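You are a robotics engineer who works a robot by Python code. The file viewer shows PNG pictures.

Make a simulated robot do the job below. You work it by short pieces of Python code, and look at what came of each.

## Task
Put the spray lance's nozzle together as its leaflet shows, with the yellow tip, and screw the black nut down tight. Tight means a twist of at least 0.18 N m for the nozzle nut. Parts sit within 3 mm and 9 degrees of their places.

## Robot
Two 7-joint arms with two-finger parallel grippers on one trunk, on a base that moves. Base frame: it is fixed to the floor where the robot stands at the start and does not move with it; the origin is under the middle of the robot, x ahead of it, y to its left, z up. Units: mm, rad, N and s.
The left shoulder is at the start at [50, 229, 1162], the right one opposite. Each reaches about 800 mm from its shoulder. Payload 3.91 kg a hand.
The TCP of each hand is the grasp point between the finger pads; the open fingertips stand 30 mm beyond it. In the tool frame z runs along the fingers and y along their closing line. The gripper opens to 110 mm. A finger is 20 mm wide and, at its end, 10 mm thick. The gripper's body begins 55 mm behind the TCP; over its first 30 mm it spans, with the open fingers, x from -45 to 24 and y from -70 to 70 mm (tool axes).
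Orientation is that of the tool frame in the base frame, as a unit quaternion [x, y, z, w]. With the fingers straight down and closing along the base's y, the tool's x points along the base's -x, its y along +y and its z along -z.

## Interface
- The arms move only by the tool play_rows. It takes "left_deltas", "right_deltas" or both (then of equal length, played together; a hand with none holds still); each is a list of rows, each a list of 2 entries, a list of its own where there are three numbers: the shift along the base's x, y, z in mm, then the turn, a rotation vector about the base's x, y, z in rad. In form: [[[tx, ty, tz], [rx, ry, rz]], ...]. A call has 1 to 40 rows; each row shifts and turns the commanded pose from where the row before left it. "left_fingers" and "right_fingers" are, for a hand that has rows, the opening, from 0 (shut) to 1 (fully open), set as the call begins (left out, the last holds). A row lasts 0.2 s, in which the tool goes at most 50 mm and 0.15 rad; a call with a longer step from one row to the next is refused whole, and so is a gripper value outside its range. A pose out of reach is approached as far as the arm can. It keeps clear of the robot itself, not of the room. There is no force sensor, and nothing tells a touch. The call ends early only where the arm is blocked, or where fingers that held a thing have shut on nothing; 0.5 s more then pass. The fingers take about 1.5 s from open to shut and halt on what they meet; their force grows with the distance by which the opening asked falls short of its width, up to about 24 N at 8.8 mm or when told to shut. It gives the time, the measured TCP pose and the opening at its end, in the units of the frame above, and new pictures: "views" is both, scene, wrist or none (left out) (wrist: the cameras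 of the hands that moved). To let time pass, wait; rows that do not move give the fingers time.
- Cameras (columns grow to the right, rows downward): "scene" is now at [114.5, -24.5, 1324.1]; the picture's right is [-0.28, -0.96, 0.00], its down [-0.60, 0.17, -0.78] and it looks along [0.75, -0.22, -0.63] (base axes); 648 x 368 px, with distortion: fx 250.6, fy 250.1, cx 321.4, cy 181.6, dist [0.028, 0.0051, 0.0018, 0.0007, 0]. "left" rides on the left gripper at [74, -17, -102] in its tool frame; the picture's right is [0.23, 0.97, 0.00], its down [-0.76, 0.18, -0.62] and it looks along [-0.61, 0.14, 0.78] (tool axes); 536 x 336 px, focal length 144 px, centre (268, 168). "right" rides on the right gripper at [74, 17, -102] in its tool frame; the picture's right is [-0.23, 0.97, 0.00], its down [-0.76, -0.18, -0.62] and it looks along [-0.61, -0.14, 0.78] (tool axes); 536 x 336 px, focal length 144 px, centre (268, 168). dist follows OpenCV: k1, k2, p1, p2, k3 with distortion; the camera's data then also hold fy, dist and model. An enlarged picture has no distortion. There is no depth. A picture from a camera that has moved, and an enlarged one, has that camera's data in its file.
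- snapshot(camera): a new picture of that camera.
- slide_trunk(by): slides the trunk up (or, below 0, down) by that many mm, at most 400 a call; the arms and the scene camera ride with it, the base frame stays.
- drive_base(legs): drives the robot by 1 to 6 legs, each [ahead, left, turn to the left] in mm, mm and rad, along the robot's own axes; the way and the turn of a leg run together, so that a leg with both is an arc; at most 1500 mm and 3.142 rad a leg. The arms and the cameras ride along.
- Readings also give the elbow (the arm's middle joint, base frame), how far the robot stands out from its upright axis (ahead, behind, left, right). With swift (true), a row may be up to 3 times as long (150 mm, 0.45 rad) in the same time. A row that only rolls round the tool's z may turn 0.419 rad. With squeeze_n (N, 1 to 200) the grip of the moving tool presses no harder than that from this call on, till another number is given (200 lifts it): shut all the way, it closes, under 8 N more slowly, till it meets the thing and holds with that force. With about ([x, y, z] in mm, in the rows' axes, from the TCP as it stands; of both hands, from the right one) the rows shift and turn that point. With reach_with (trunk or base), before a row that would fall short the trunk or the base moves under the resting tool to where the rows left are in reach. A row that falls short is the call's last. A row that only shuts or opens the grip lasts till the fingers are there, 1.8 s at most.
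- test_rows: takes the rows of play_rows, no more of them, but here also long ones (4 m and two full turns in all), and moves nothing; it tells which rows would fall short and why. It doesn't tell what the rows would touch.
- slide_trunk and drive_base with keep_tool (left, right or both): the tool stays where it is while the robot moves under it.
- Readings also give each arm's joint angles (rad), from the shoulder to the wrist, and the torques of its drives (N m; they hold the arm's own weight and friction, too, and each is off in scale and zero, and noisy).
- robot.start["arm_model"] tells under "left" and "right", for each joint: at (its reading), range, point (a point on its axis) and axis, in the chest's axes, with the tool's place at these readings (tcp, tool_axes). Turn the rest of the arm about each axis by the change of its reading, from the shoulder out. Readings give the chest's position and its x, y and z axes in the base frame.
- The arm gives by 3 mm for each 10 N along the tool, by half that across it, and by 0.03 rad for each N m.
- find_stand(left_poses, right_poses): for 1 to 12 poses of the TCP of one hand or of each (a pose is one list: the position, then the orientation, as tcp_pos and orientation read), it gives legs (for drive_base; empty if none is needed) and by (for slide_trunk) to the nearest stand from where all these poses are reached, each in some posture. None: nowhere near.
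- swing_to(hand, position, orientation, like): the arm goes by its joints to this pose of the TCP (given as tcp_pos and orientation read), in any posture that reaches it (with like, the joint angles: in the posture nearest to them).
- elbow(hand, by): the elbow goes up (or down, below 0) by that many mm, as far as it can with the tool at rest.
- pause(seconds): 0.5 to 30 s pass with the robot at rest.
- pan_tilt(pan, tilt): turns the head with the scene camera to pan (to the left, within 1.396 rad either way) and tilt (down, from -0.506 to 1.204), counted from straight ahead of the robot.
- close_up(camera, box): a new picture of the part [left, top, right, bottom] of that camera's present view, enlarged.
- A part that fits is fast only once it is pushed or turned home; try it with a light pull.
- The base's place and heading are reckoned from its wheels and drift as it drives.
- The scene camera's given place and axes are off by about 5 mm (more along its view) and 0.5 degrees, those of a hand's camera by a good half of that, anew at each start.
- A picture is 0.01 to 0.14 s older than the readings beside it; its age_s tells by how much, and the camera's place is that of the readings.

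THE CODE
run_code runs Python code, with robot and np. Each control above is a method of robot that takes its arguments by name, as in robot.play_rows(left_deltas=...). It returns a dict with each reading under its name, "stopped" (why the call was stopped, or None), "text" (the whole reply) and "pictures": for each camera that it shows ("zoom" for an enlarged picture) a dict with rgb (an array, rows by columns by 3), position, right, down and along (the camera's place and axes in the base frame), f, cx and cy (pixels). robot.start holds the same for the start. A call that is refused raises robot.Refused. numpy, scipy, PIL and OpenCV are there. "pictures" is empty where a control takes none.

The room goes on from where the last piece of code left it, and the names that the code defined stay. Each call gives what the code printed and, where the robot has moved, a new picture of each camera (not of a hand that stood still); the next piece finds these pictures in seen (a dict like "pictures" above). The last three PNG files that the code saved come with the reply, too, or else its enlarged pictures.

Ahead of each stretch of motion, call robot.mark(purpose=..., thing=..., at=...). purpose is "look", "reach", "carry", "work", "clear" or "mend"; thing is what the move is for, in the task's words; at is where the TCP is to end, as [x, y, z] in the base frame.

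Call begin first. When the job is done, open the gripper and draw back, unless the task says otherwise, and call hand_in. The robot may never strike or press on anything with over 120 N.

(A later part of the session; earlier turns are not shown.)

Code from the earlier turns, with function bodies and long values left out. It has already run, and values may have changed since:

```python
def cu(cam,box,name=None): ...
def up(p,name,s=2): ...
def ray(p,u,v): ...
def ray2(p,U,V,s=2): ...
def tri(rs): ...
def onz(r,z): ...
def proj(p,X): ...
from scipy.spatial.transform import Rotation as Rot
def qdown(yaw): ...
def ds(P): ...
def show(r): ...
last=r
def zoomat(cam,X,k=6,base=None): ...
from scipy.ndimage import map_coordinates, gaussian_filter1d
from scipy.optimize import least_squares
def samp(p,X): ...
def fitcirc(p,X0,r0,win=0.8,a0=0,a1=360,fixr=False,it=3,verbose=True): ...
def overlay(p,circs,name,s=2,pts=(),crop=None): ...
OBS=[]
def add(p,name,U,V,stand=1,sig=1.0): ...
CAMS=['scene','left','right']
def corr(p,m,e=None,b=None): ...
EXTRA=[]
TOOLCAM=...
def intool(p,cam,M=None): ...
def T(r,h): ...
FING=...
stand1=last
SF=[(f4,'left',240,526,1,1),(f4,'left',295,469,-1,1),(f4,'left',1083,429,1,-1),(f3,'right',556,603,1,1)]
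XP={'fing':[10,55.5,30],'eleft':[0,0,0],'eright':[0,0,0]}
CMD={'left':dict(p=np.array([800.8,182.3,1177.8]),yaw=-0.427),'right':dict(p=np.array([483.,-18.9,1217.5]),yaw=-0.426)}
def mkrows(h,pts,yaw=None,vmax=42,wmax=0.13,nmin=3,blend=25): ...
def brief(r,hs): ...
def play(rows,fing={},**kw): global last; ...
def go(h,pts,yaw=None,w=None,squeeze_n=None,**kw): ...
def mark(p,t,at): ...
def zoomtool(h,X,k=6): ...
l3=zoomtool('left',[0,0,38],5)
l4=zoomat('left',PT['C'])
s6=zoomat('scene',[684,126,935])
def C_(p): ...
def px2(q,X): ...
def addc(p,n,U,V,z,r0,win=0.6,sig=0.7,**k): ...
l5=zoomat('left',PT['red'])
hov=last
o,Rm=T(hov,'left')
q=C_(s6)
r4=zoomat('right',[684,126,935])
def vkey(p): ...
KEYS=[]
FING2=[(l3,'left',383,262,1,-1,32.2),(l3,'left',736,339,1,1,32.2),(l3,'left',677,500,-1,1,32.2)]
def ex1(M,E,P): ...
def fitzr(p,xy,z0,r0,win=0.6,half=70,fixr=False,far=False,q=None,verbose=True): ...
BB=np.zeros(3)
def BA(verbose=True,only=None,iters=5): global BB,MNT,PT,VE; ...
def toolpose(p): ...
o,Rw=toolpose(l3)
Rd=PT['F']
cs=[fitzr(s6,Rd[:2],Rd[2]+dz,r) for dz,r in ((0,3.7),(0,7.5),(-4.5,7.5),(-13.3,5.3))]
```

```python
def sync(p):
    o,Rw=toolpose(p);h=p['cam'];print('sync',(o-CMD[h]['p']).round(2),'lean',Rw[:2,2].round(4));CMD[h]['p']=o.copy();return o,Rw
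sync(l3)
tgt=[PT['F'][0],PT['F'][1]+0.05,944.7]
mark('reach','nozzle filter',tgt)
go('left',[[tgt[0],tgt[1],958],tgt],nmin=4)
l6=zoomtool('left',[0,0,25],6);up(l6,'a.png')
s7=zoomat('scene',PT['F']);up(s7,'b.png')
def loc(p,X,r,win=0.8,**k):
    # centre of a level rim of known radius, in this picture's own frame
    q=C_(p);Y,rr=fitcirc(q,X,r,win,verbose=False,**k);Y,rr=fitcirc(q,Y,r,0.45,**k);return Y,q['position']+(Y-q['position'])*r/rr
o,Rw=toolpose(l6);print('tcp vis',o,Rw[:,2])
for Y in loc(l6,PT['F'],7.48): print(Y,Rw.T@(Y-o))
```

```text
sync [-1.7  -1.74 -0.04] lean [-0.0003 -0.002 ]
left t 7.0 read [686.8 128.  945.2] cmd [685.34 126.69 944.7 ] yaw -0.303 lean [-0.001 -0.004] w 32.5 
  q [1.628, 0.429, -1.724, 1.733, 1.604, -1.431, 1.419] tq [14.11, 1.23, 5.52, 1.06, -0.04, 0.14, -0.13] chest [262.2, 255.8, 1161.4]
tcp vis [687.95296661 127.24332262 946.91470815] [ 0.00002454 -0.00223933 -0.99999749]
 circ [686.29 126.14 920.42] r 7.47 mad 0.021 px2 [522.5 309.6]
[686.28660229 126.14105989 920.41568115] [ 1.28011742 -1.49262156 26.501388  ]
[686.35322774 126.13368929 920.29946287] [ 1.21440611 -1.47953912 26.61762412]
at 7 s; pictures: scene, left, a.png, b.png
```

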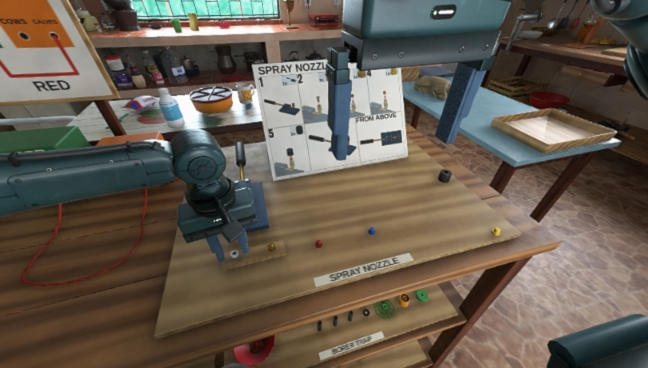

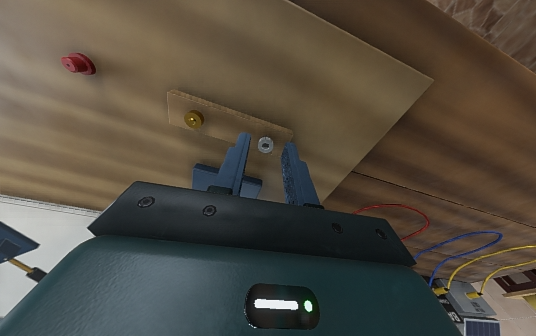

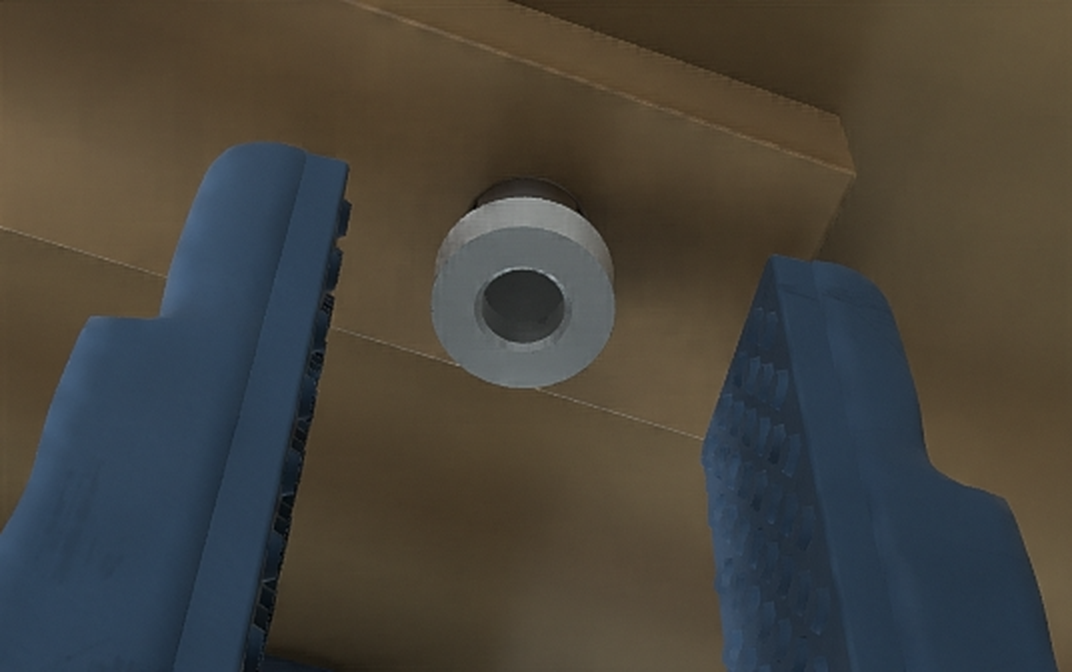

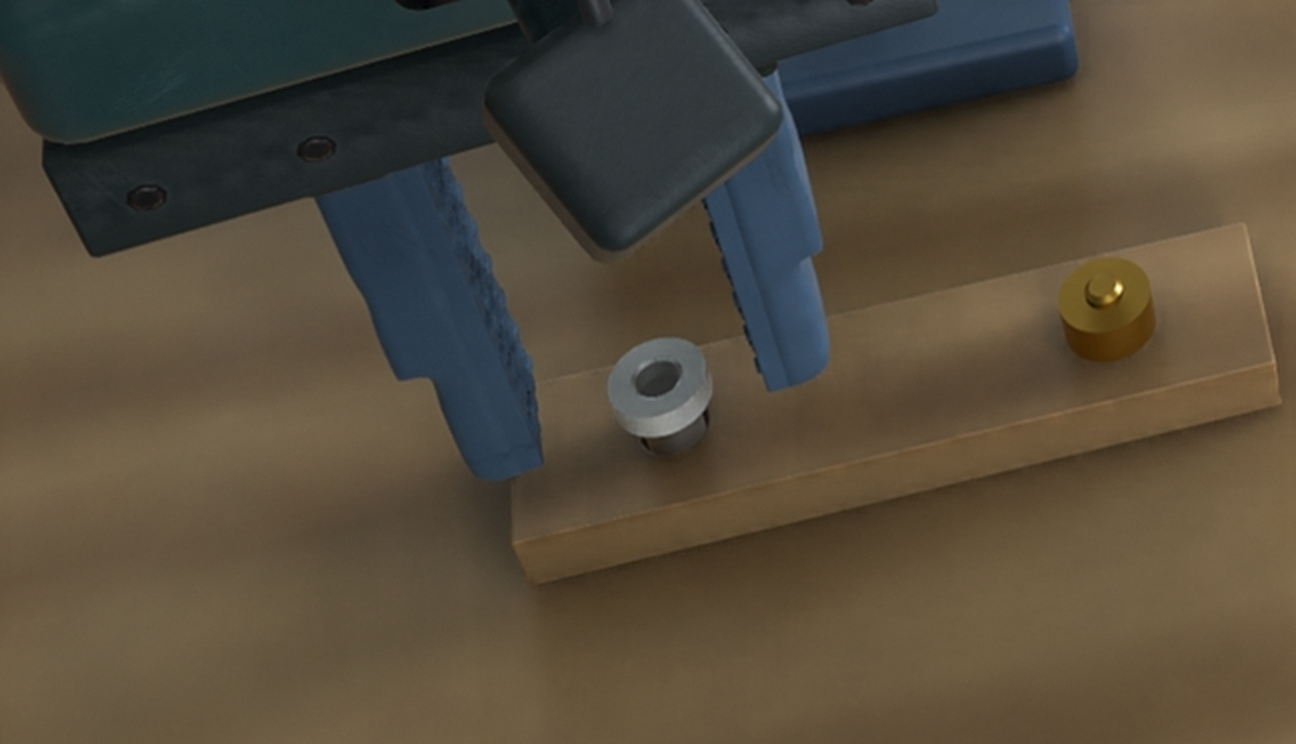

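```python
AM=robot.start['arm_model']
def FK(r,h):
    m=AM[h];Rm=np.eye(3);t=np.zeros(3)
    for q,a,p,ax in zip(r[h+'_joint angles'],m['at'],m['point'],m['axis']):
        ax=np.array(ax)/np.linalg.norm(ax);Rj=Rot.from_rotvec(ax*(q-a)).as_matrix();p=np.array(p)
        t=t+Rm@(p-Rj@p);Rm=Rm@Rj
    A=np.array(r['chest axes']).T
    return np.array(r['chest position'])+A@(Rm@m['tcp']+t),A@Rm@np.array(m['tool_axes']).T
print(stand1['chest axes'])
for r in (stand1,hov,last):
    o,Rw=FK(r,'left');print(o.round(2),Rw[:,2].round(4),r['left_tcp_pos'])
for i in range(3):
    r=robot.snapshot(camera='left');print(r['text'][:400],r['pictures']['left']['position'])
print(last['text'])
```

```text
[[0.9107, -0.4131, -0.0002], [0.4131, 0.9107, -0.0002], [0.0003, 0.0001, 1.0]]
[ 800.34  181.56 1177.95] [ 0.0015 -0.0012 -1.    ] [801.0, 183.3, 1177.8]
[681.43 123.49 973.3 ] [-0.0015 -0.0035 -1.    ] [683.1, 124.2, 973.0]
[685.9  127.46 944.89] [-0.003  -0.0034 -1.    ] [686.8, 128.0, 945.2]
taken [ 612.6  133.1 1048.9]
taken [ 612.6  133.1 1048.9]
taken [ 612.6  133.1 1048.9]
time: 7.0
left_tcp_pos: [686.8, 128.0, 945.2]
left_orientation: [0.151, 0.989, -0.002, 0.0]
left_gripper_width: 32.5
left_joint angles: [1.628, 0.429, -1.724, 1.733, 1.604, -1.431, 1.419]
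left_joint torques: [14.11, 1.23, 5.52, 1.06, -0.04, 0.14, -0.13]
left_elbow: [715.6, 425.7, 1176.3]
right_tcp_pos: [482.9, -18.7, 1218.0]
right_orientation: [0.211, 0.977, 0.001, 0.0]
right_gripper_width: 109.9
right_joint angles: [1.998, 0.733, -1.185, 1.984, -0.955, 2.011, -1.684]
right_joint torques: [9.19, -2.23, 4.6, -3.28, 0.26, 0.01, 0.08]
right_elbow: [331.9, -237.7, 1269.4]
left joints allow a turn about the tool's z of: [4.363, -1.571]
trunk travel left (down, up): [-382.0, 121.0]
robot x, y, heading: [261.6, 257.1, -0.424]
stands out: [486.0, 295.0, 400.0, 490.0]
chest position: [262.2, 255.8, 1161.4]
chest axes: [[0.9106, -0.4132, 0.0], [0.4132, 0.9106, 0.0], [0.0, 0.0, 1.0]]
head pan, tilt: [-0.279, 0.675]
at 7 s; pictures: none, as the robot has not moved
```

```python
Z0=[[0,0,0],[0,0,0]]
def grip(h,w,n=1,**kw): return play({h:[Z0]*n},{h:w},**kw)
o,Rw=toolpose(l6);Y=loc(l6,PT['F'],7.48)[1]
CMD['left']['p']=o+(PT['F']-Y);FKOFF={'left':CMD['left']['p']-FK(last,'left')[0]};print(FKOFF)
go('left',[[PT['F'][0],PT['F'][1],944.8]],nmin=2)
print('fk',FK(last,'left')[0]+FKOFF['left'])
l7=zoomtool('left',[0,0,25],6);o,Rw=toolpose(l7);d=Rw.T@(loc(l7,PT['F'],7.48,1.5)[1]-o);print('in tool',d)
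if abs(d[1])<0.8 and abs(d[0])<1.5 and 23<d[2]<25.5:
    grip('left',0,squeeze_n=12)
    l7=zoomtool('left',[0,0,25],6);o,Rw=toolpose(l7);print('in tool',Rw.T@(loc(l7,PT['F'],7.48,1.5)[1]-o))
up(l7,'a.png');s8=zoomat('scene',PT['F']);up(s8,'b.png')
```

```text
circ [686.29 126.14 920.42] r 7.47 mad 0.021 px2 [522.5 309.6]
{'left': array([1.03473937, 0.29378054, 2.14260301])}
left t 7.8 read [684.9 126.4 943.5] cmd [685.34 126.64 944.8 ] yaw -0.303 lean [-0.001 -0.004] w 32.5 
  q [1.625, 0.421, -1.726, 1.73, 1.599, -1.429, 1.424] tq [13.92, 0.47, 5.2, 0.42, -0.04, 0.23, -0.11] chest [262.2, 255.8, 1161.4]
fk [685.72406466 125.67866218 945.18843294]
 circ [685.97 125.31 920.42] r 7.46 mad 0.021 px2 [549.7 340.7]
in tool [ 0.15799231  1.04264231 24.42803386]
at 8 s; pictures: scene, a.png, b.png
```

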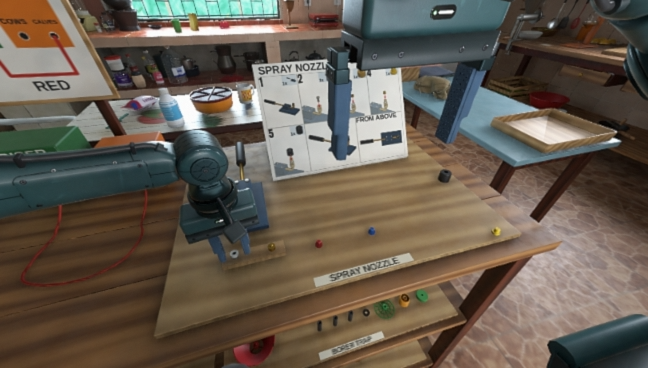

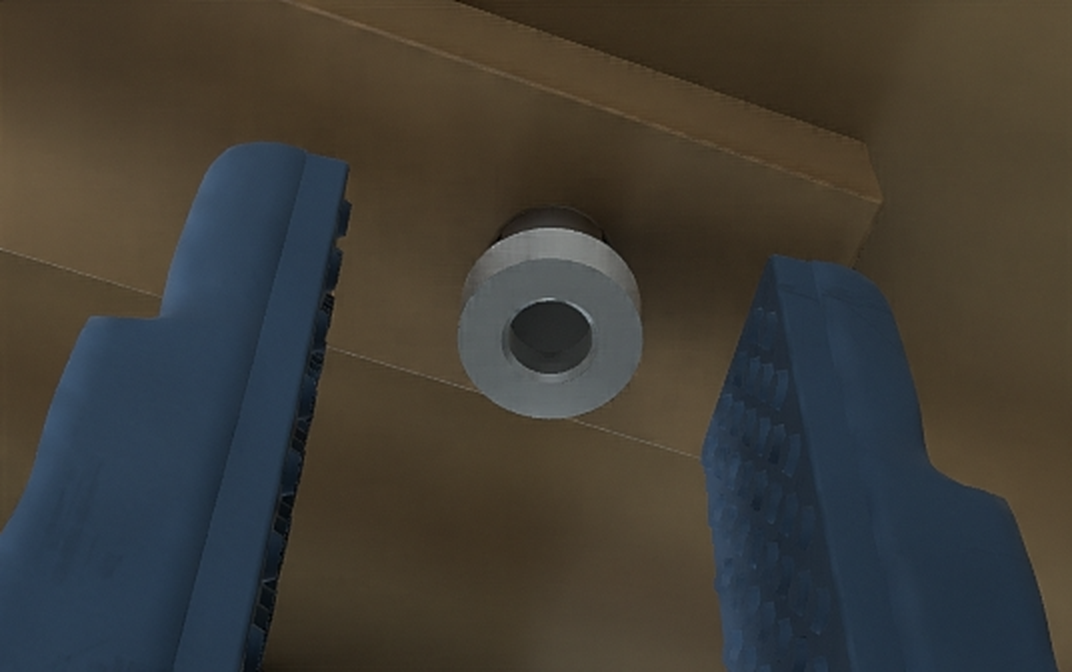

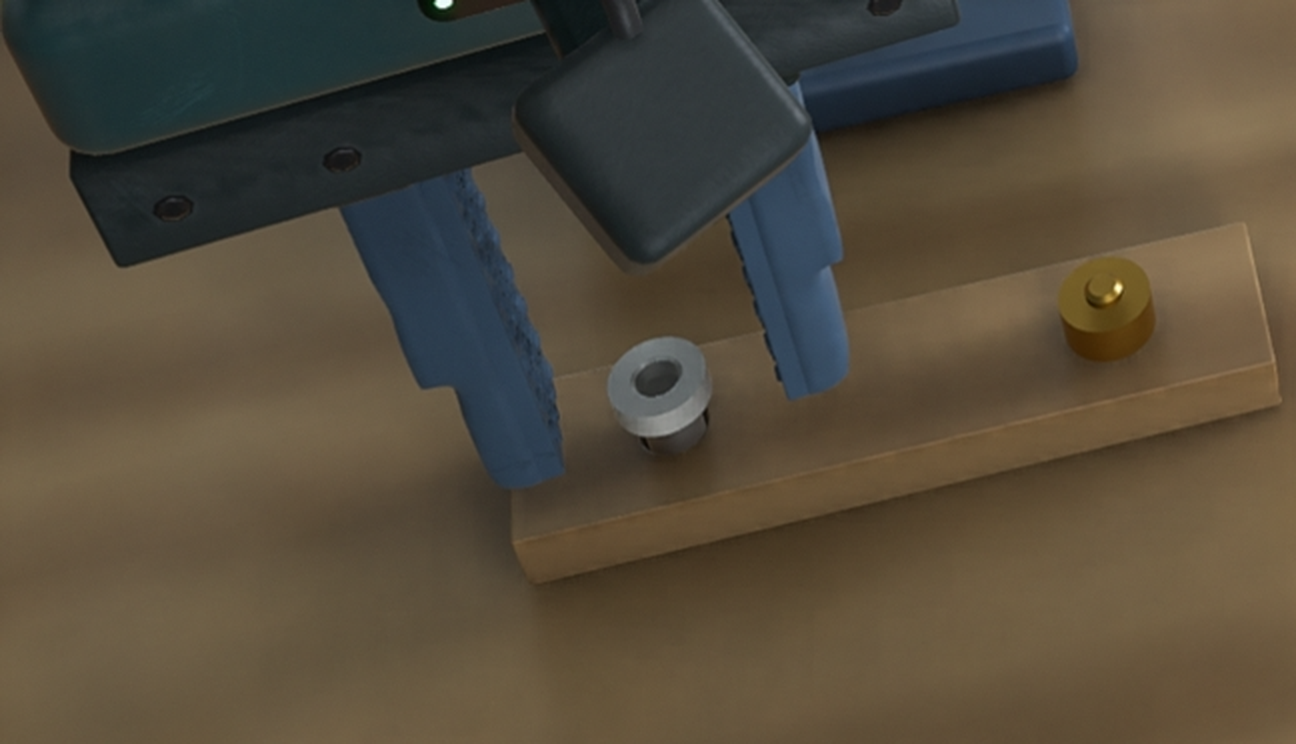

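```python
def fk(h): return (FK(last,h)[0]+FKOFF[h]).round(2)
play({'left':[[[0.05,0.45,0],[0,0,0]]]+[Z0]*4},{'left':0},squeeze_n=12);print('fk',fk('left'))
l7=zoomtool('left',[0,0,25],6);o,Rw=toolpose(l7);print('in tool',Rw.T@(loc(l7,PT['F'],7.48,1.5)[1]-o))
up(l7,'a.png');s8=zoomat('scene',PT['F']);up(s8,'b.png');fitcirc(C_(s8),PT['F'],7.48)
```

```text
left t 10.0 read [684.9 126.3 943. ] cmd [685.39 127.09 944.8 ] yaw -0.297 lean [-0.    -0.002] w 14.5 
  q [1.623, 0.421, -1.726, 1.73, 1.599, -1.429, 1.431] tq [14.17, 0.95, 5.43, 0.96, 0.02, 0.13, -0.17] chest [262.2, 255.8, 1161.4]
fk [685.33 125.86 944.41]
 circ [685.14 124.11 920.42] r 7.40 mad 0.073 px2 [533.2 347.6]
in tool [-0.51042777 -0.17014699 23.97744971]
 circ [685.45 125.8  920.42] r 7.79 mad 0.157 px2 [660.9 372.9]
at 10 s; pictures: scene, left, a.png, b.png
```

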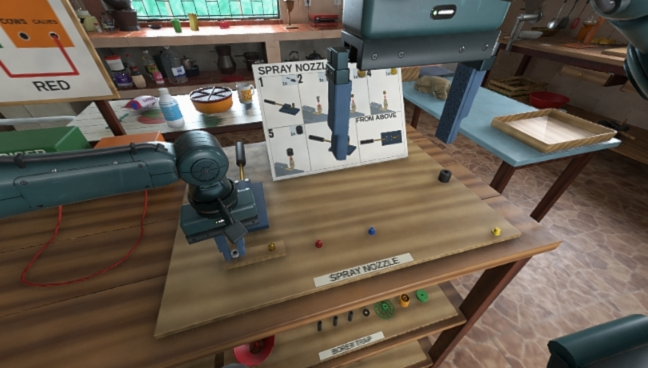

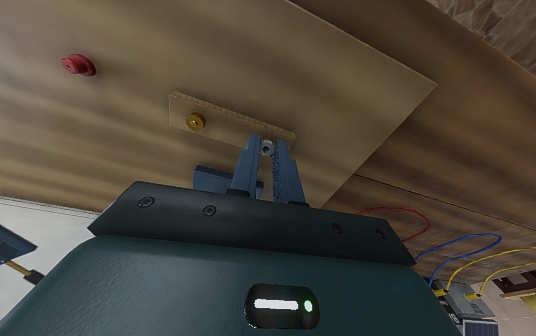

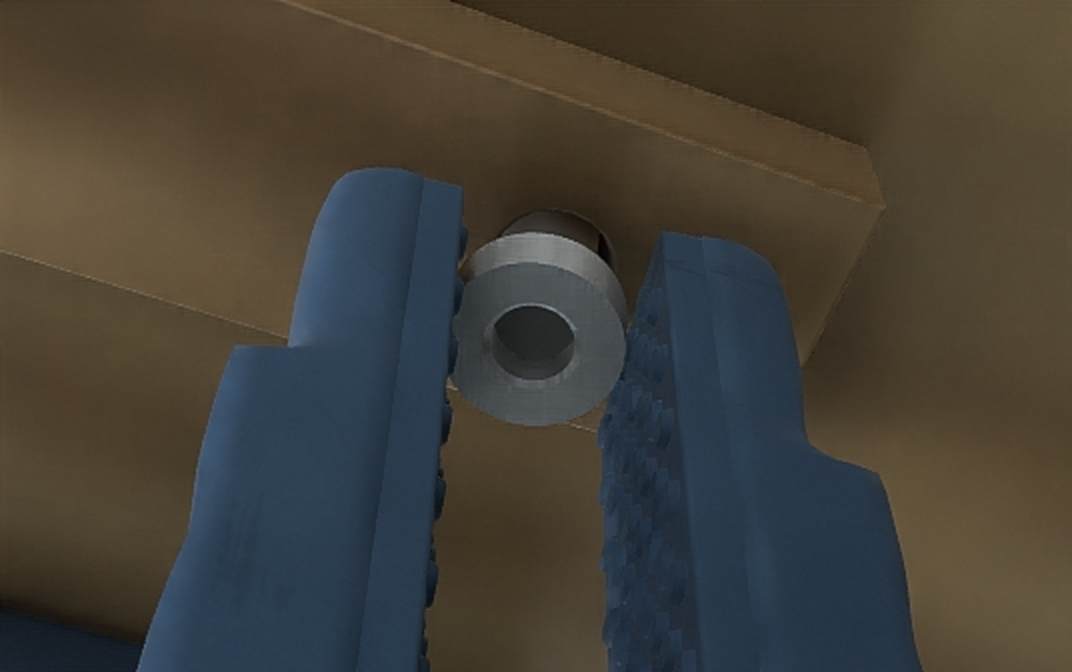

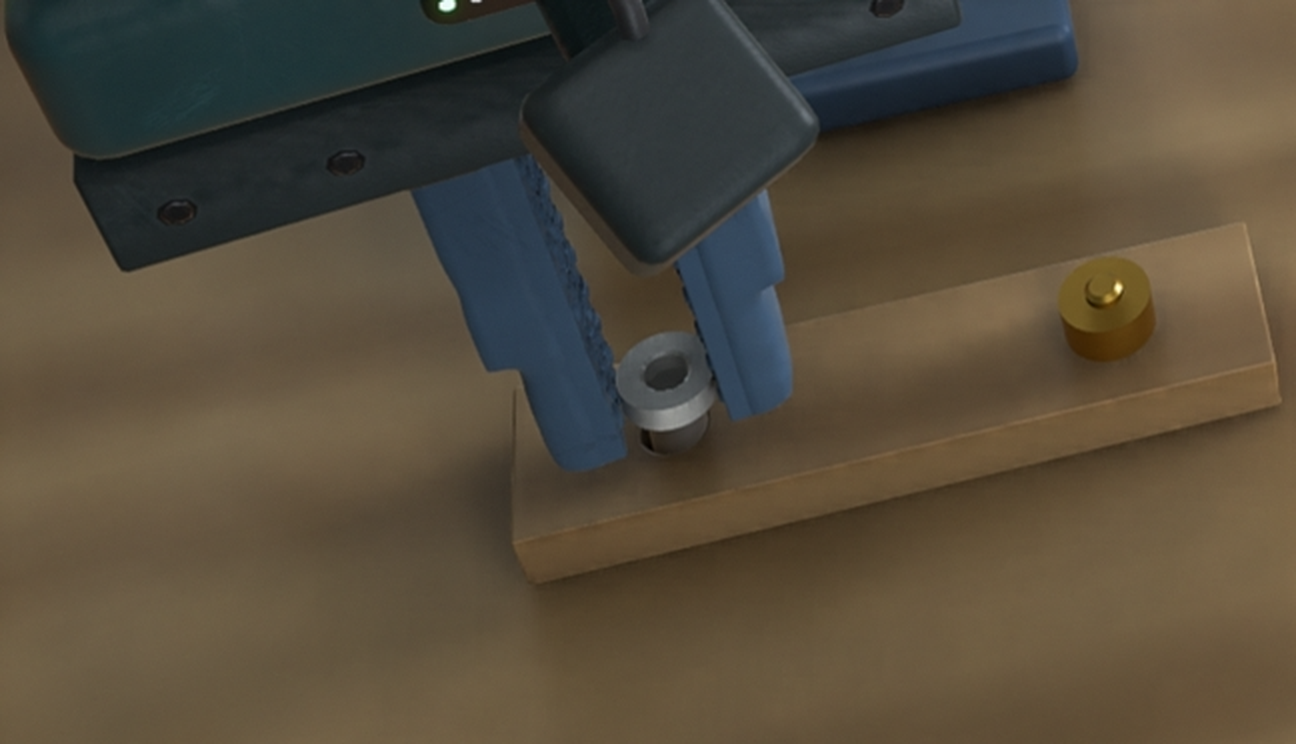

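```python
N=PT['N'].copy()
mark('carry','nozzle filter',[N[0],N[1],1012.5])
p=CMD['left']['p'].copy()
first=[[[0,0,z],[0,0,0]] for z in (2,5,10)]
CMD['left']['p']=p+[0,0,17]
rows=first+mkrows('left',[[p[0],p[1],1060],[N[0]-0.4,N[1],1060],[N[0]-0.4,N[1],1041]],vmax=30,blend=45)
CMD['left']['p']=p
play({'left':rows});print('fk',fk('left'))
l8=zoomtool('left',[0,0,40],6);up(l8,'a.png');s9=zoomat('scene',N+[0,0,15]);up(s9,'b.png')
```

```text
left t 12.9 read [ 760.    65.1 1040.6] cmd [ 760.28   64.54 1041.  ] yaw -0.297 lean [-0.    -0.002] w 14.5 
  q [1.735, 0.209, -1.613, 1.21, 1.724, -1.62, 1.127] tq [15.86, 1.06, 5.0, 0.06, 0.03, 0.05, -0.22] chest [262.2, 255.8, 1161.3]
fk [ 760.43   65.77 1040.67]
at 13 s; pictures: scene, left, a.png, b.png
```

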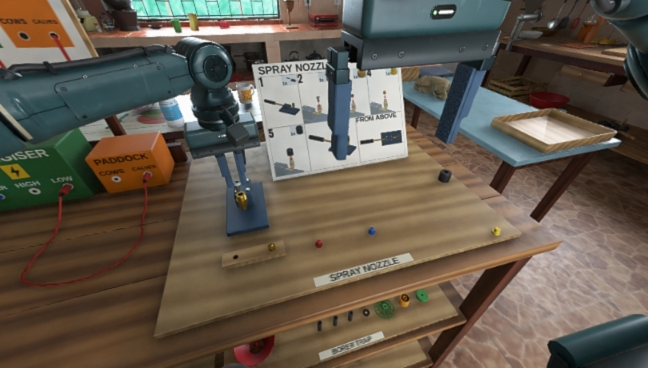

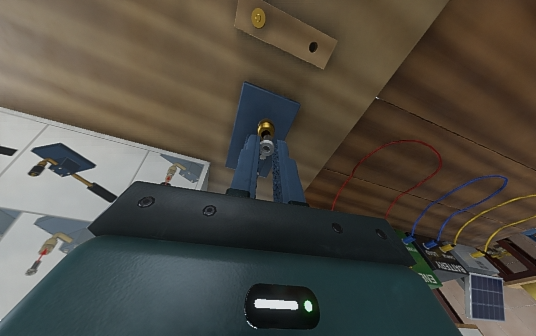

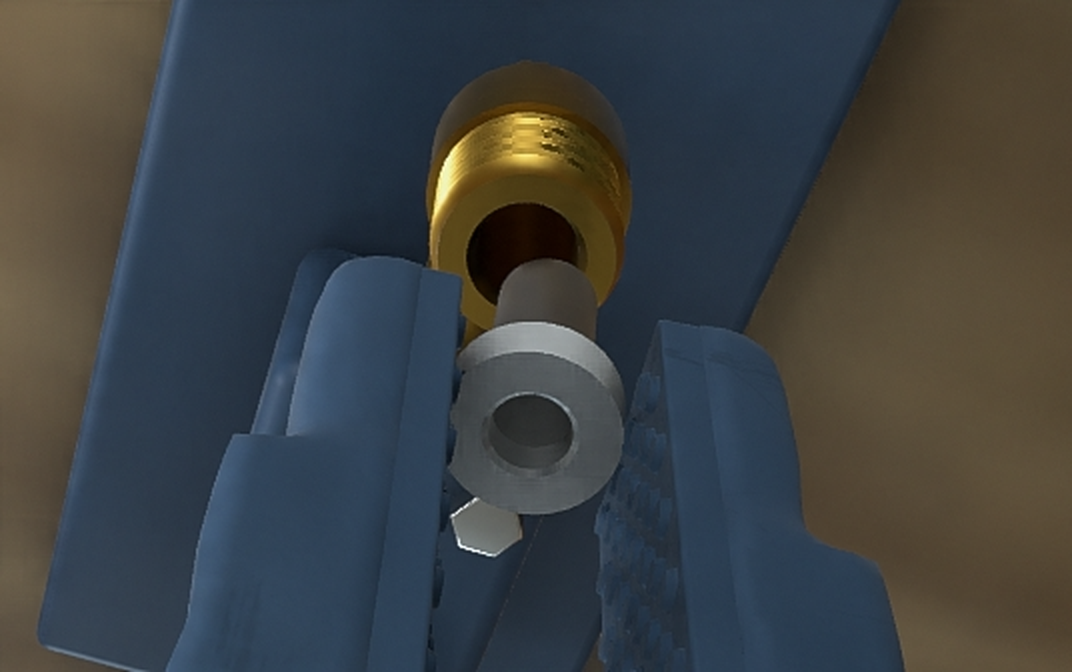

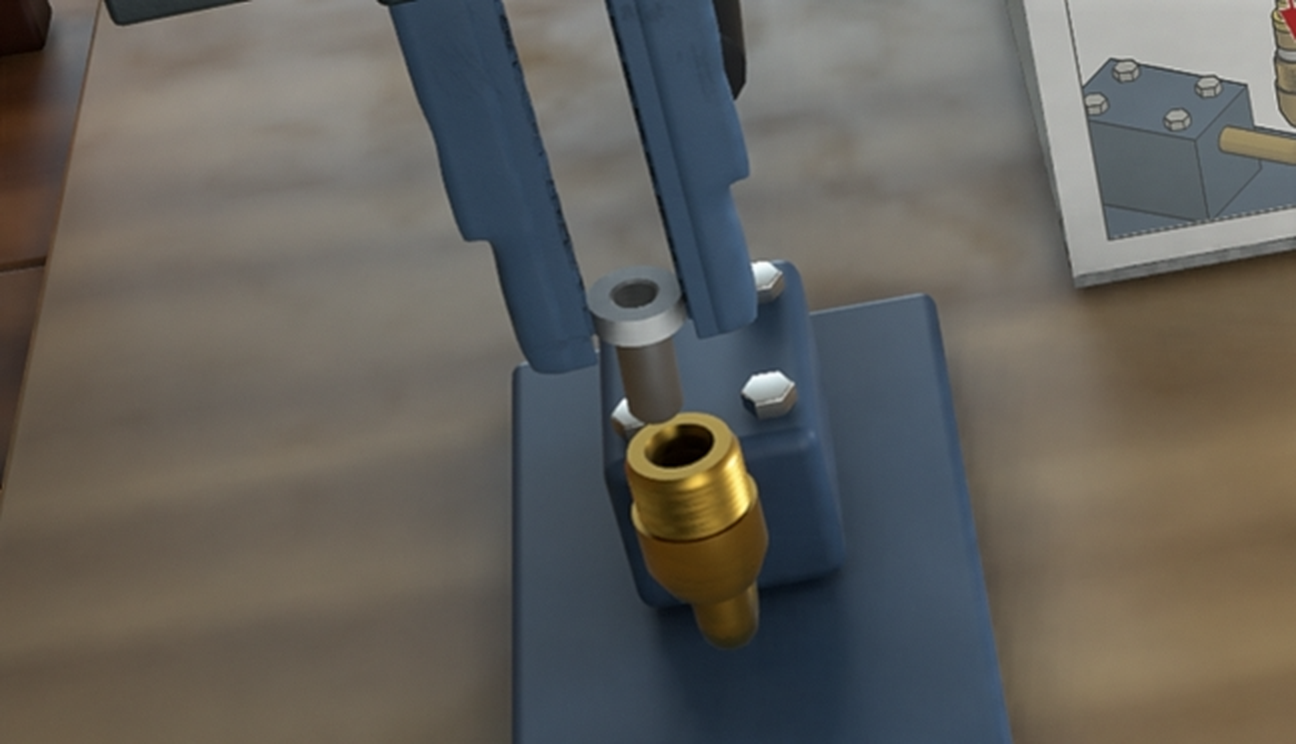

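```python
l9=zoomat('left',PT['C'])
def addX(p,n,r0,win=1.5,sig=.7,**k):
    q=C_(p);X,r=fitcirc(q,PT[n],r0,win,fixr=True,verbose=False,**k);X,r=fitcirc(q,X,r0,0.45,**k);u,v=px2(q,X);add(p,n,u,v,1,sig);return X,r
addc(l8,'N',527,256,N[2],5.75,a0=70,a1=300);addX(l9,'C',7.47);addX(s9,'N',5.75,0.6)
BA(only=['N','C','Y','nut','fing'])
N=PT['N'].copy()
def stereo(items,z,r0,win=0.6,**k):
    rs=[];out=[]
    for p,U,V,a0,a1 in items:
        q=C_(p);X,r=fitcirc(q,onz(ray2(q,U,V),z),r0,win,a0=a0,a1=a1,**k);d=X-q['position'];rs.append((q['position'],d/np.linalg.norm(d)));out.append((X,r))
    X,e=tri(rs);A=np.zeros((3,3));b=np.zeros(3)
    for o,d in rs: M=np.eye(3)-np.outer(d,d);A+=M;b+=M@o
    X=np.linalg.solve(A,b);print('=>',X.round(2),e);return X
top=stereo([(l8,531,433,0,360),(s9,634,293,0,360)],1016.7,7.48)
bot=stereo([(l8,546,302,85,240),(s9,654,404,80,245)],992,4.9)
o,Rw=toolpose(l8);print('tcp',o,'top in tool',Rw.T@(top-o),'bot in tool',Rw.T@(bot-o),'bot-N',bot-N,'top-N',top-N)
cs=[(top,7.48),(top-[0,0,5],7.48),(bot,4.9),(N,5.75)]
overlay(C_(l8),cs,'a.png');overlay(C_(s9),cs,'b.png');
```

```text
circ [762.43  64.   983.24] r 5.80 mad 0.031 px2 [526.4 259.6]
 circ [659.34  62.33 915.37] r 7.48 mad 0.018 px2 [520.4 218.8]
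 circ [760.42  65.01 983.24] r 5.73 mad 0.037 px2 [678.9 445.3]
chi2 50.7 dof 149 base [ 3.1 -2.4  5.5]
scene [ 2.1 -0.6  0.6  2.8 -9.6 -6.4] [0.8 1.3 1.1 2.  1.5 1.1]
left [ 1.1 -1.   6.1  0.4  1.7 -3.9] [0.3 0.8 1.1 2.4 2.1 1.3]
right [ 2.7 -0.8 -0.7  0.7  0.9  6.2] [0.3 0.8 1.1 2.4 1.7 1.4]
C [658.12  62.65 915.05] [0.59 0.47 1.51]
N [761.22  64.37 983.  ] [0.66 0.45 1.46]
Y [ 394.83 -335.6   907.7 ] [0.94 1.26 1.53]
nut [ 563.2  -424.23  920.91] [0.99 1.48 1.69]
fing [ 9.79 56.01 28.66] [0.09 0.18 1.21]
 circ [ 760.51   65.35 1016.7 ] r 7.44 mad 0.076 px2 [531.7 436.6]
 circ [ 760.84   64.89 1016.7 ] r 7.64 mad 0.153 px2 [635.2 292.2]
=> [ 760.01   65.27 1017.4 ] [0.13, 0.13]
 circ [761.48  66.35 992.  ] r 4.59 mad 0.033 px2 [546.7 304.4]
 circ [761.33  66.21 992.  ] r 3.78 mad 0.054 px2 [657.6 409.3]
=> [761.47  66.26 991.93] [0.09, 0.09]
tcp [ 760.30985294   65.67151402 1040.15952536] top in tool [ 0.21069272 -0.41915442 22.76177461] bot in tool [-0.83590845  1.014609   48.22572157] bot-N [0.25261525 1.89819735 8.92846064] top-N [-1.20063206  0.90339381 34.39337934]
at 13 s; pictures: a.png, b.png
```

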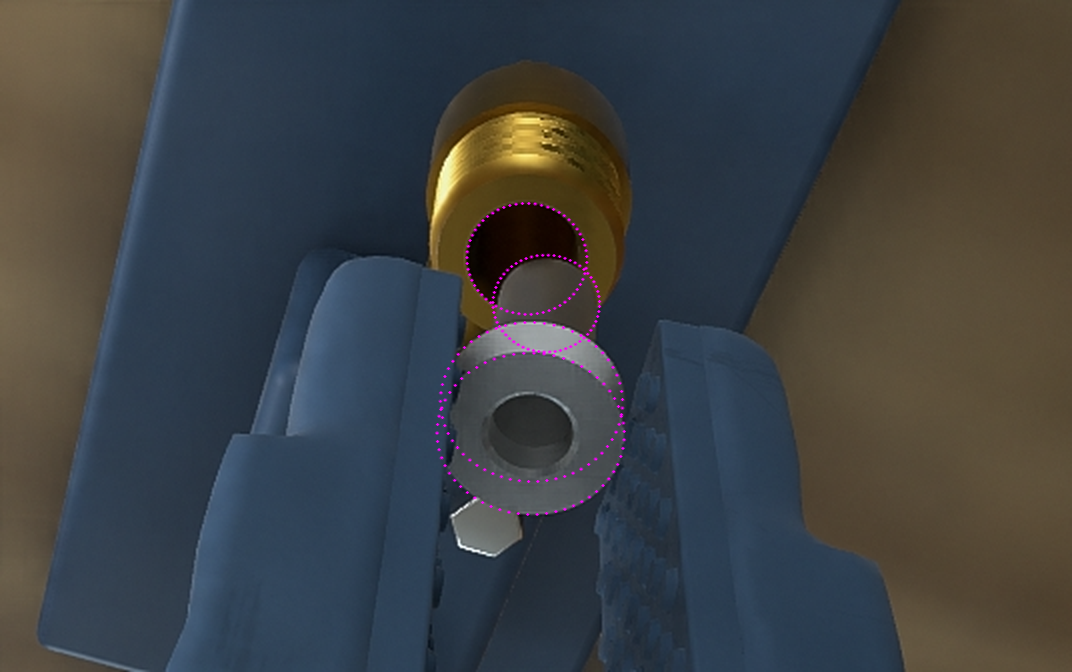

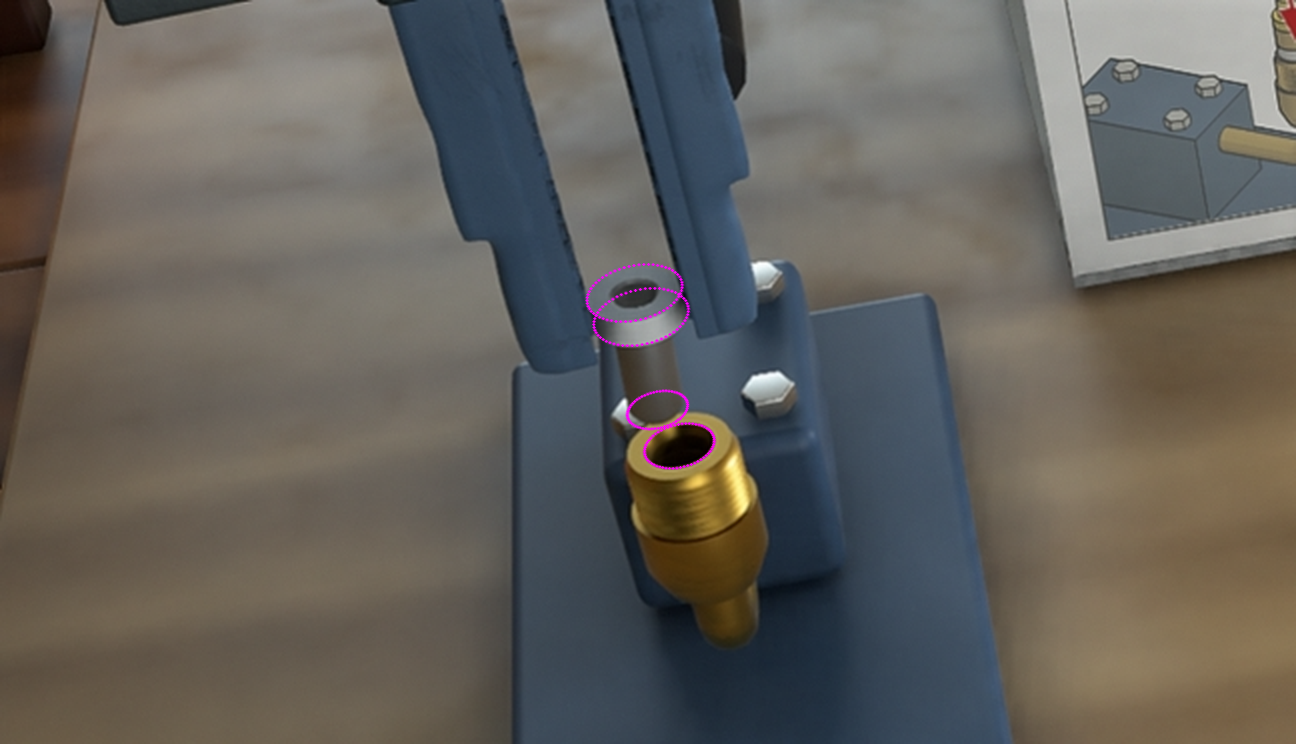

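```python
def resync(p):
    o,Rw=sync(p);h=p['cam'];FKOFF[h]=o-FK(last,h)[0];return o,Rw
def rel(h,ds_,**kw):
    r=play({h:[[list(map(float,d)),[0,0,0]] for d in ds_]},**kw);print('fk',fk(h));return r
resync(l8)
rel('left',[[0,-.6,-1],[0,-.7,-2],[0,-.2,-2.5],[0,0,-2.5],[0,0,-2],[0,0,-2],[0,0,-1]])
l10=zoomtool('left',[0,0,35],6);up(l10,'a.png');s10=zoomat('scene',N+[0,0,10],9);up(s10,'b.png')
```

```text
sync [ 0.03  1.13 -0.84] lean [ 0.0013 -0.0027]
left t 14.6 read [ 761.7   63.  1025.4] cmd [ 760.31   64.17 1027.16] yaw -0.297 lean [-0.    -0.002] w 14.5 
  q [1.728, 0.202, -1.646, 1.206, 1.731, -1.585, 1.127] tq [15.63, 1.0, 4.83, 0.21, 0.08, 0.18, -0.14] chest [263.5, 256.6, 1159.6]
fk [ 761.93   63.83 1025.43]
at 15 s; pictures: scene, left, a.png, b.png
```

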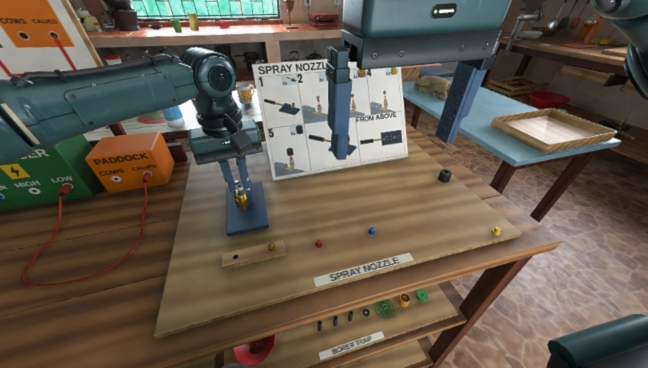

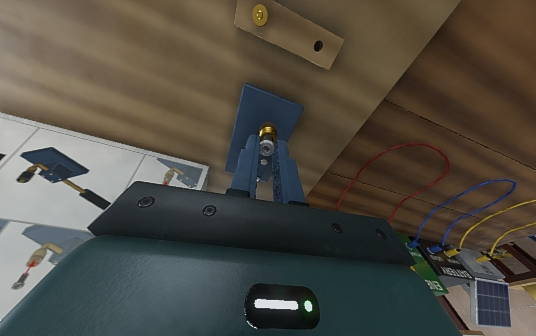

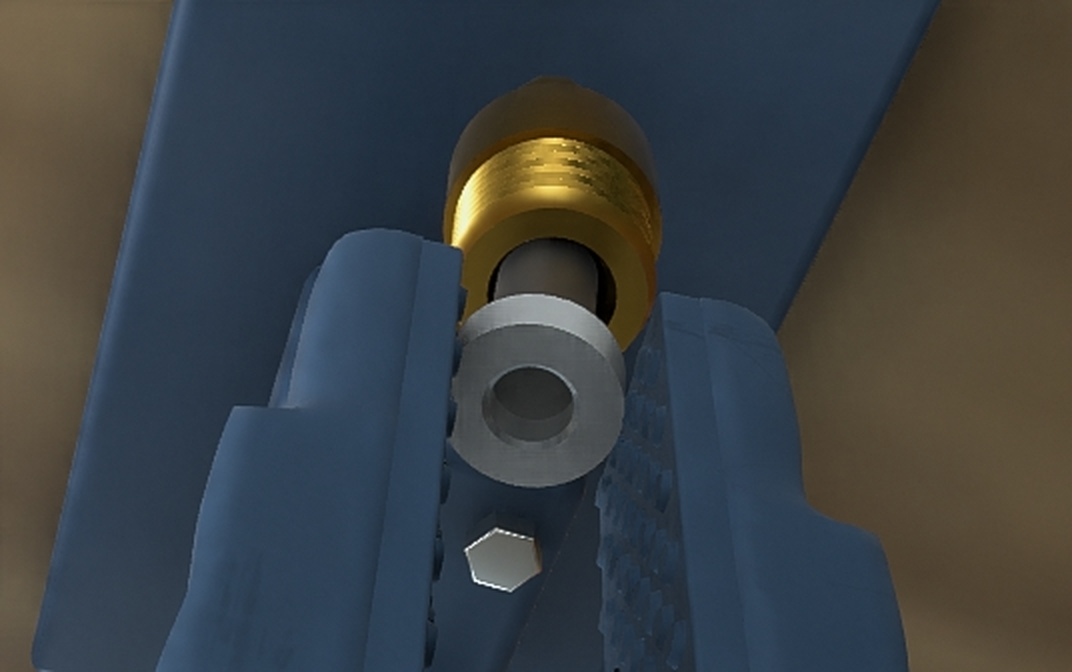

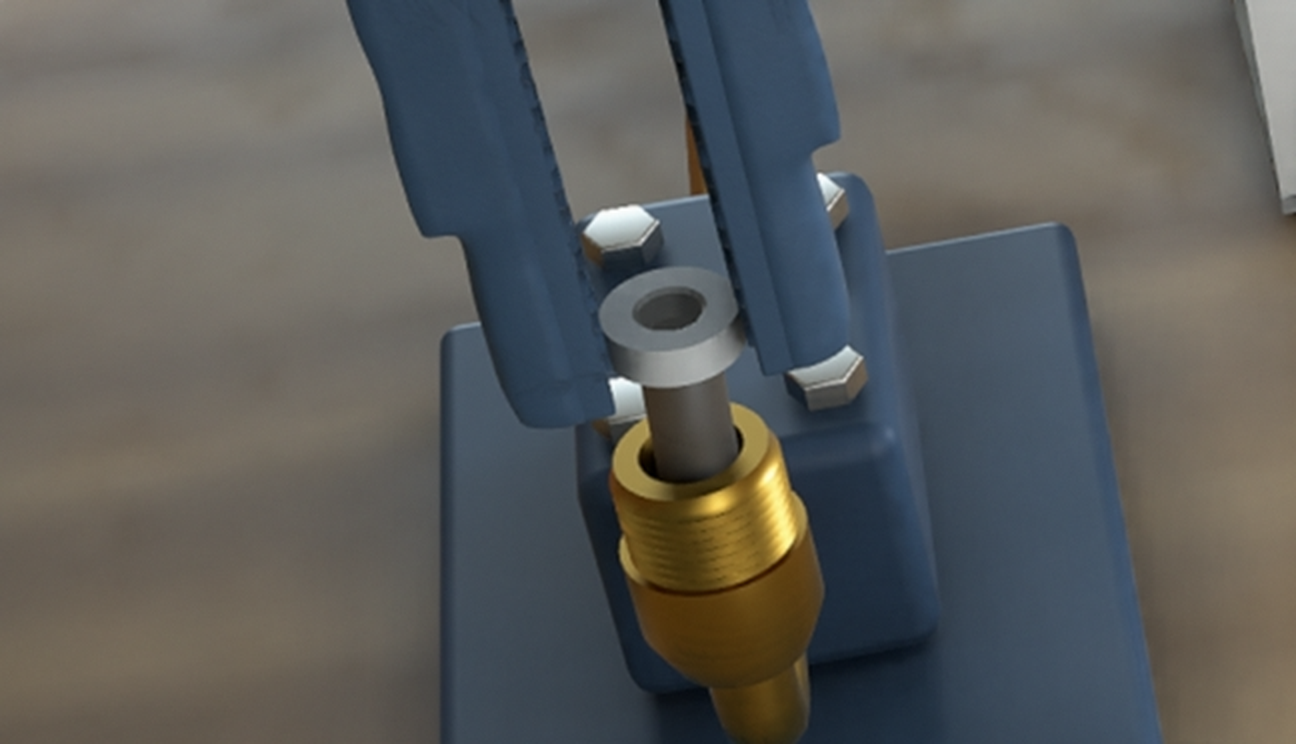

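```python
CH=dict(pos=[262.2,255.8,1161.4],ax=[[0.9106,-0.4132,0.0],[0.4132,0.9106,0.0],[0.0,0.0,1.0]])
FK0=FK
def FK(r,h):
    r=dict(r);r['chest position']=CH['pos'];r['chest axes']=CH['ax'];return FK0(r,h)
print(fk('left'),s10['position'],s10['along'],s9['along'],last['trunk travel left (down, up)'])
C0=C_
def C_(p):
    if p['cam']=='scene' and abs(p['position'][0]-357)<10:
        ref=C0(s9);q=dict(p);q.update({k:ref[k] for k in ('position','right','down','along')});return q
    q=C0(p)
    if 'shift' in p: q['position']=q['position']+p['shift']
    return q
cs=[fitzr(s9,N[:2],N[2]+dz,r,half=80) for dz,r in ((0,5.75),(0,8.3),(-14,10))]
for X,r in cs: fitcirc(C_(s10),X,r,0.6,a0=80,a1=245,fixr=True)
X,r=fitcirc(C_(l10),onz(ray2(C_(l10),552,299),N[2]),5.75,0.6,a0=70,a1=250,fixr=True);l10['shift']=N-X
top=stereo([(l10,531,408,0,360),(s10,668,308,0,360)],1004.4,7.48,fixr=True)
o,Rw=toolpose(l10);print('tcp',o,'top in tool',Rw.T@(top-o),'top-N',top-N)
```

```text
[ 760.59   63.03 1027.29] [ 357.3  186.5 1323.3] [ 0.594  -0.5062 -0.6253] [ 0.594  -0.5062 -0.6252] [-382.0, 121.0]
 z 982.96 r 5.71 mad 0.023
 z 982.86 r 8.51 mad 0.042
 z 970.21 r 10.58 mad 0.053
 circ [761.66  64.14 982.96] r 5.71 mad 0.022 px2 [690.9 450.3]
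 circ [761.85  64.14 982.86] r 8.51 mad 0.039 px2 [690.4 450.2]
 circ [761.79  64.13 970.21] r 10.58 mad 0.040 px2 [712.9 532.9]
 circ [761.46  63.61 983.  ] r 5.75 mad 0.021 px2 [551.5 295.9]
 circ [ 759.82   62.84 1004.4 ] r 7.48 mad 0.094 px2 [530.4 408.1]
 circ [ 759.96   63.04 1004.4 ] r 7.48 mad 0.149 px2 [667.8 308. ]
=> [ 759.88   62.95 1004.4 ] [0.12, 0.12]
tcp [ 760.59346025   63.2260407  1026.47815322] top in tool [ 0.60301198 -0.4258253  22.07913126] top-N [-1.33318806 -1.41962115 21.39490743]
at 15 s; pictures: none, as the robot has not moved
```

```python
def C_(p):
    if p['cam']=='scene' and vkey(p) not in VE: q=corr(p,MNT['scene'],VE[vkey(s9)])
    else: q=C0(p)
    if 'shift' in p: q['position']=q['position']+p['shift']
    return q
resync(l10)
rel('left',[[.1,.1,-1.5],[.2,.2,-3],[.2,.25,-3],[.2,.25,-3],[.2,.2,-2.3],[.1,.1,-1.4]])
l11=zoomtool('left',[0,0,30],8);up(l11,'a.png');s11=zoomat('scene',N+[0,0,5],9);up(s11,'b.png')
```

```text
sync [ 0.28 -0.95 -0.68] lean [-0.0004 -0.0022]
left t 15.9 read [ 762.    63.3 1010.5] cmd [ 761.59   64.33 1012.28] yaw -0.297 lean [-0.    -0.002] w 14.5 
  q [1.703, 0.206, -1.653, 1.213, 1.714, -1.564, 1.129] tq [15.59, 1.65, 4.74, 0.37, -0.03, 0.27, -0.13] chest [263.4, 256.7, 1159.6]
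fk [ 761.12   63.64 1012.17]
at 16 s; pictures: scene, left, a.png, b.png
```

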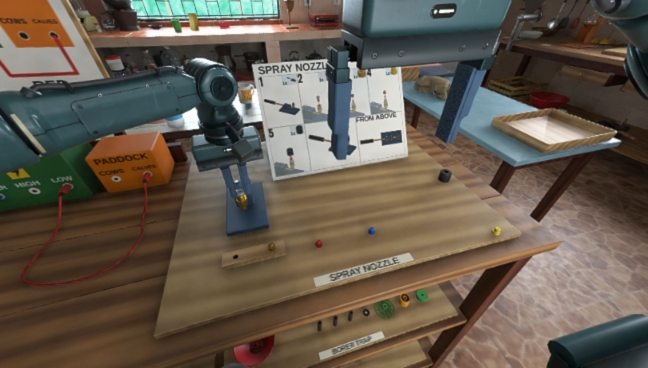

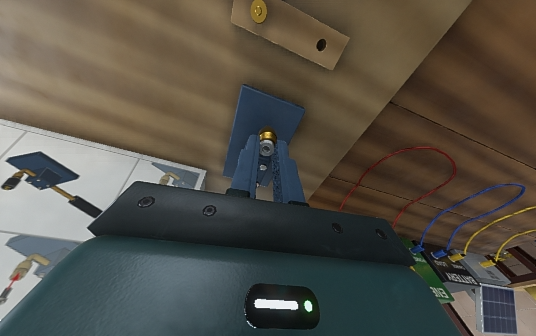

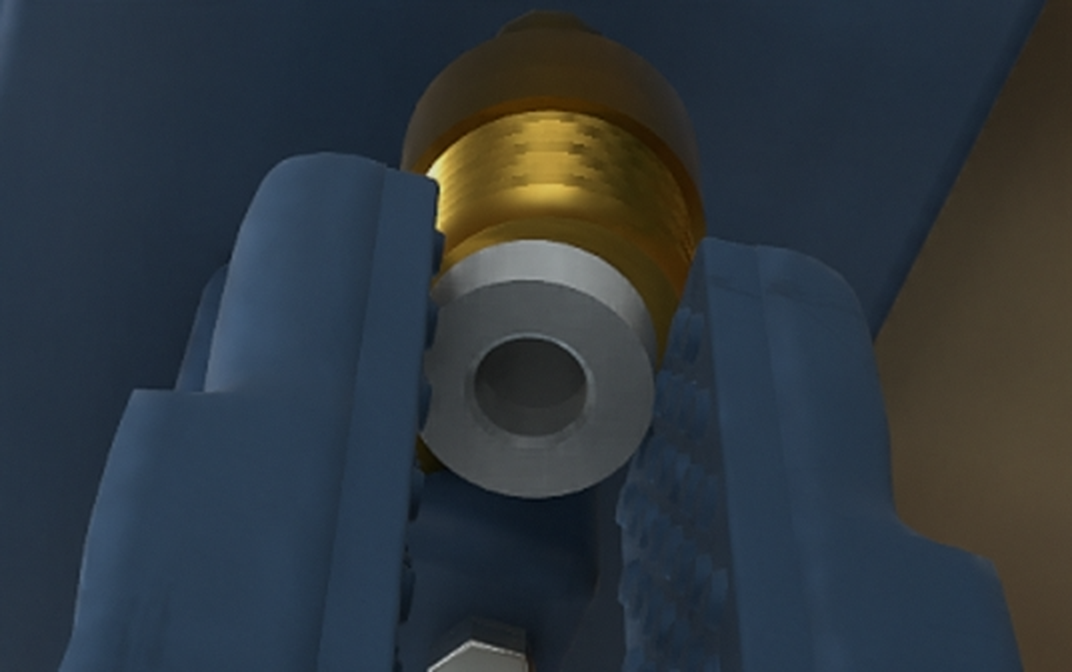

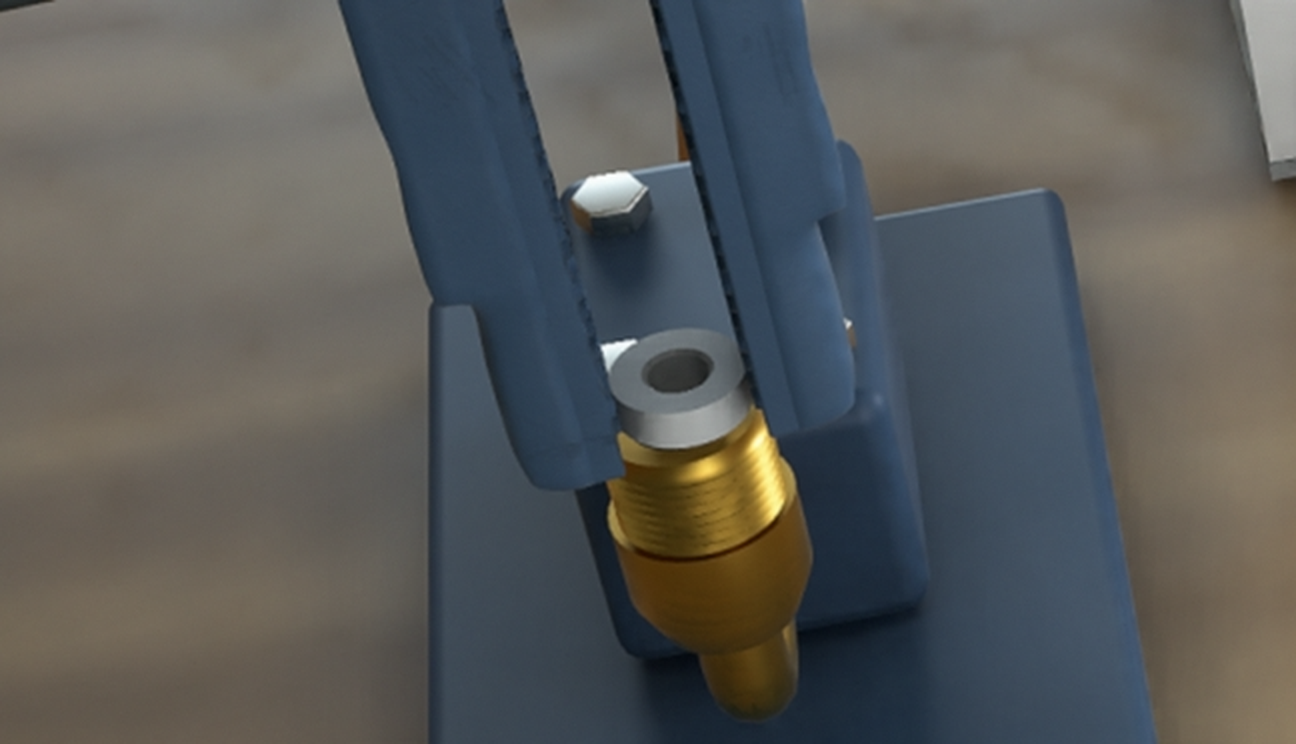

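```python
mark('clear','nozzle filter',CMD['left']['p'])
grip('left',28)
l12=zoomtool('left',[0,0,30],8);up(l12,'a.png');s12=zoomat('scene',N+[0,0,5],9);up(s12,'b.png')
SH=(np.r_[N[:2],970.21],10.58)
def reg(p,ref=None,half=80,win=1.0):
    X0,r0=ref or SH
    p.pop('shift',None);q=C_(p);az=np.degrees(np.arctan2(*(q['position'][:2]-X0[:2])[::-1]))
    X,r=fitcirc(q,X0,r0,win,a0=az-half,a1=az+half,fixr=True);p['shift']=X0-X;print(' shift',p['shift'].round(2))
reg(s12)
X,r=fitcirc(C_(s12),N+[0,0,5],7.48,1.0,fixr=True);print('top if seated',X-N)
X,r=fitcirc(C_(s12),N,7.48,0.7,fixr=True,a0=85,a1=240);print('collar foot if seated',X-N)
```

```text
left t 16.5 read [ 762.    63.3 1010.4] cmd [ 761.59   64.33 1012.28] yaw -0.297 lean [-0.    -0.002] w 28.5 
  q [1.703, 0.206, -1.653, 1.213, 1.714, -1.564, 1.129] tq [15.89, 1.45, 4.97, 0.03, -0.01, 0.11, -0.14] chest [263.4, 256.6, 1159.6]
 circ [762.23  64.47 970.21] r 10.58 mad 0.129 px2 [697.5 494.4]
 shift [-1.02 -0.1   0.  ]
 circ [759.98  63.82 988.  ] r 7.48 mad 0.032 px2 [675.4 381. ]
top if seated [-1.23837995 -0.54554815  5.        ]
 circ [759.98  63.86 983.  ] r 7.48 mad 0.037 px2 [684.  414.5]
collar foot if seated [-1.23388147 -0.50534335  0.        ]
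at 17 s; pictures: scene, left, a.png, b.png
```

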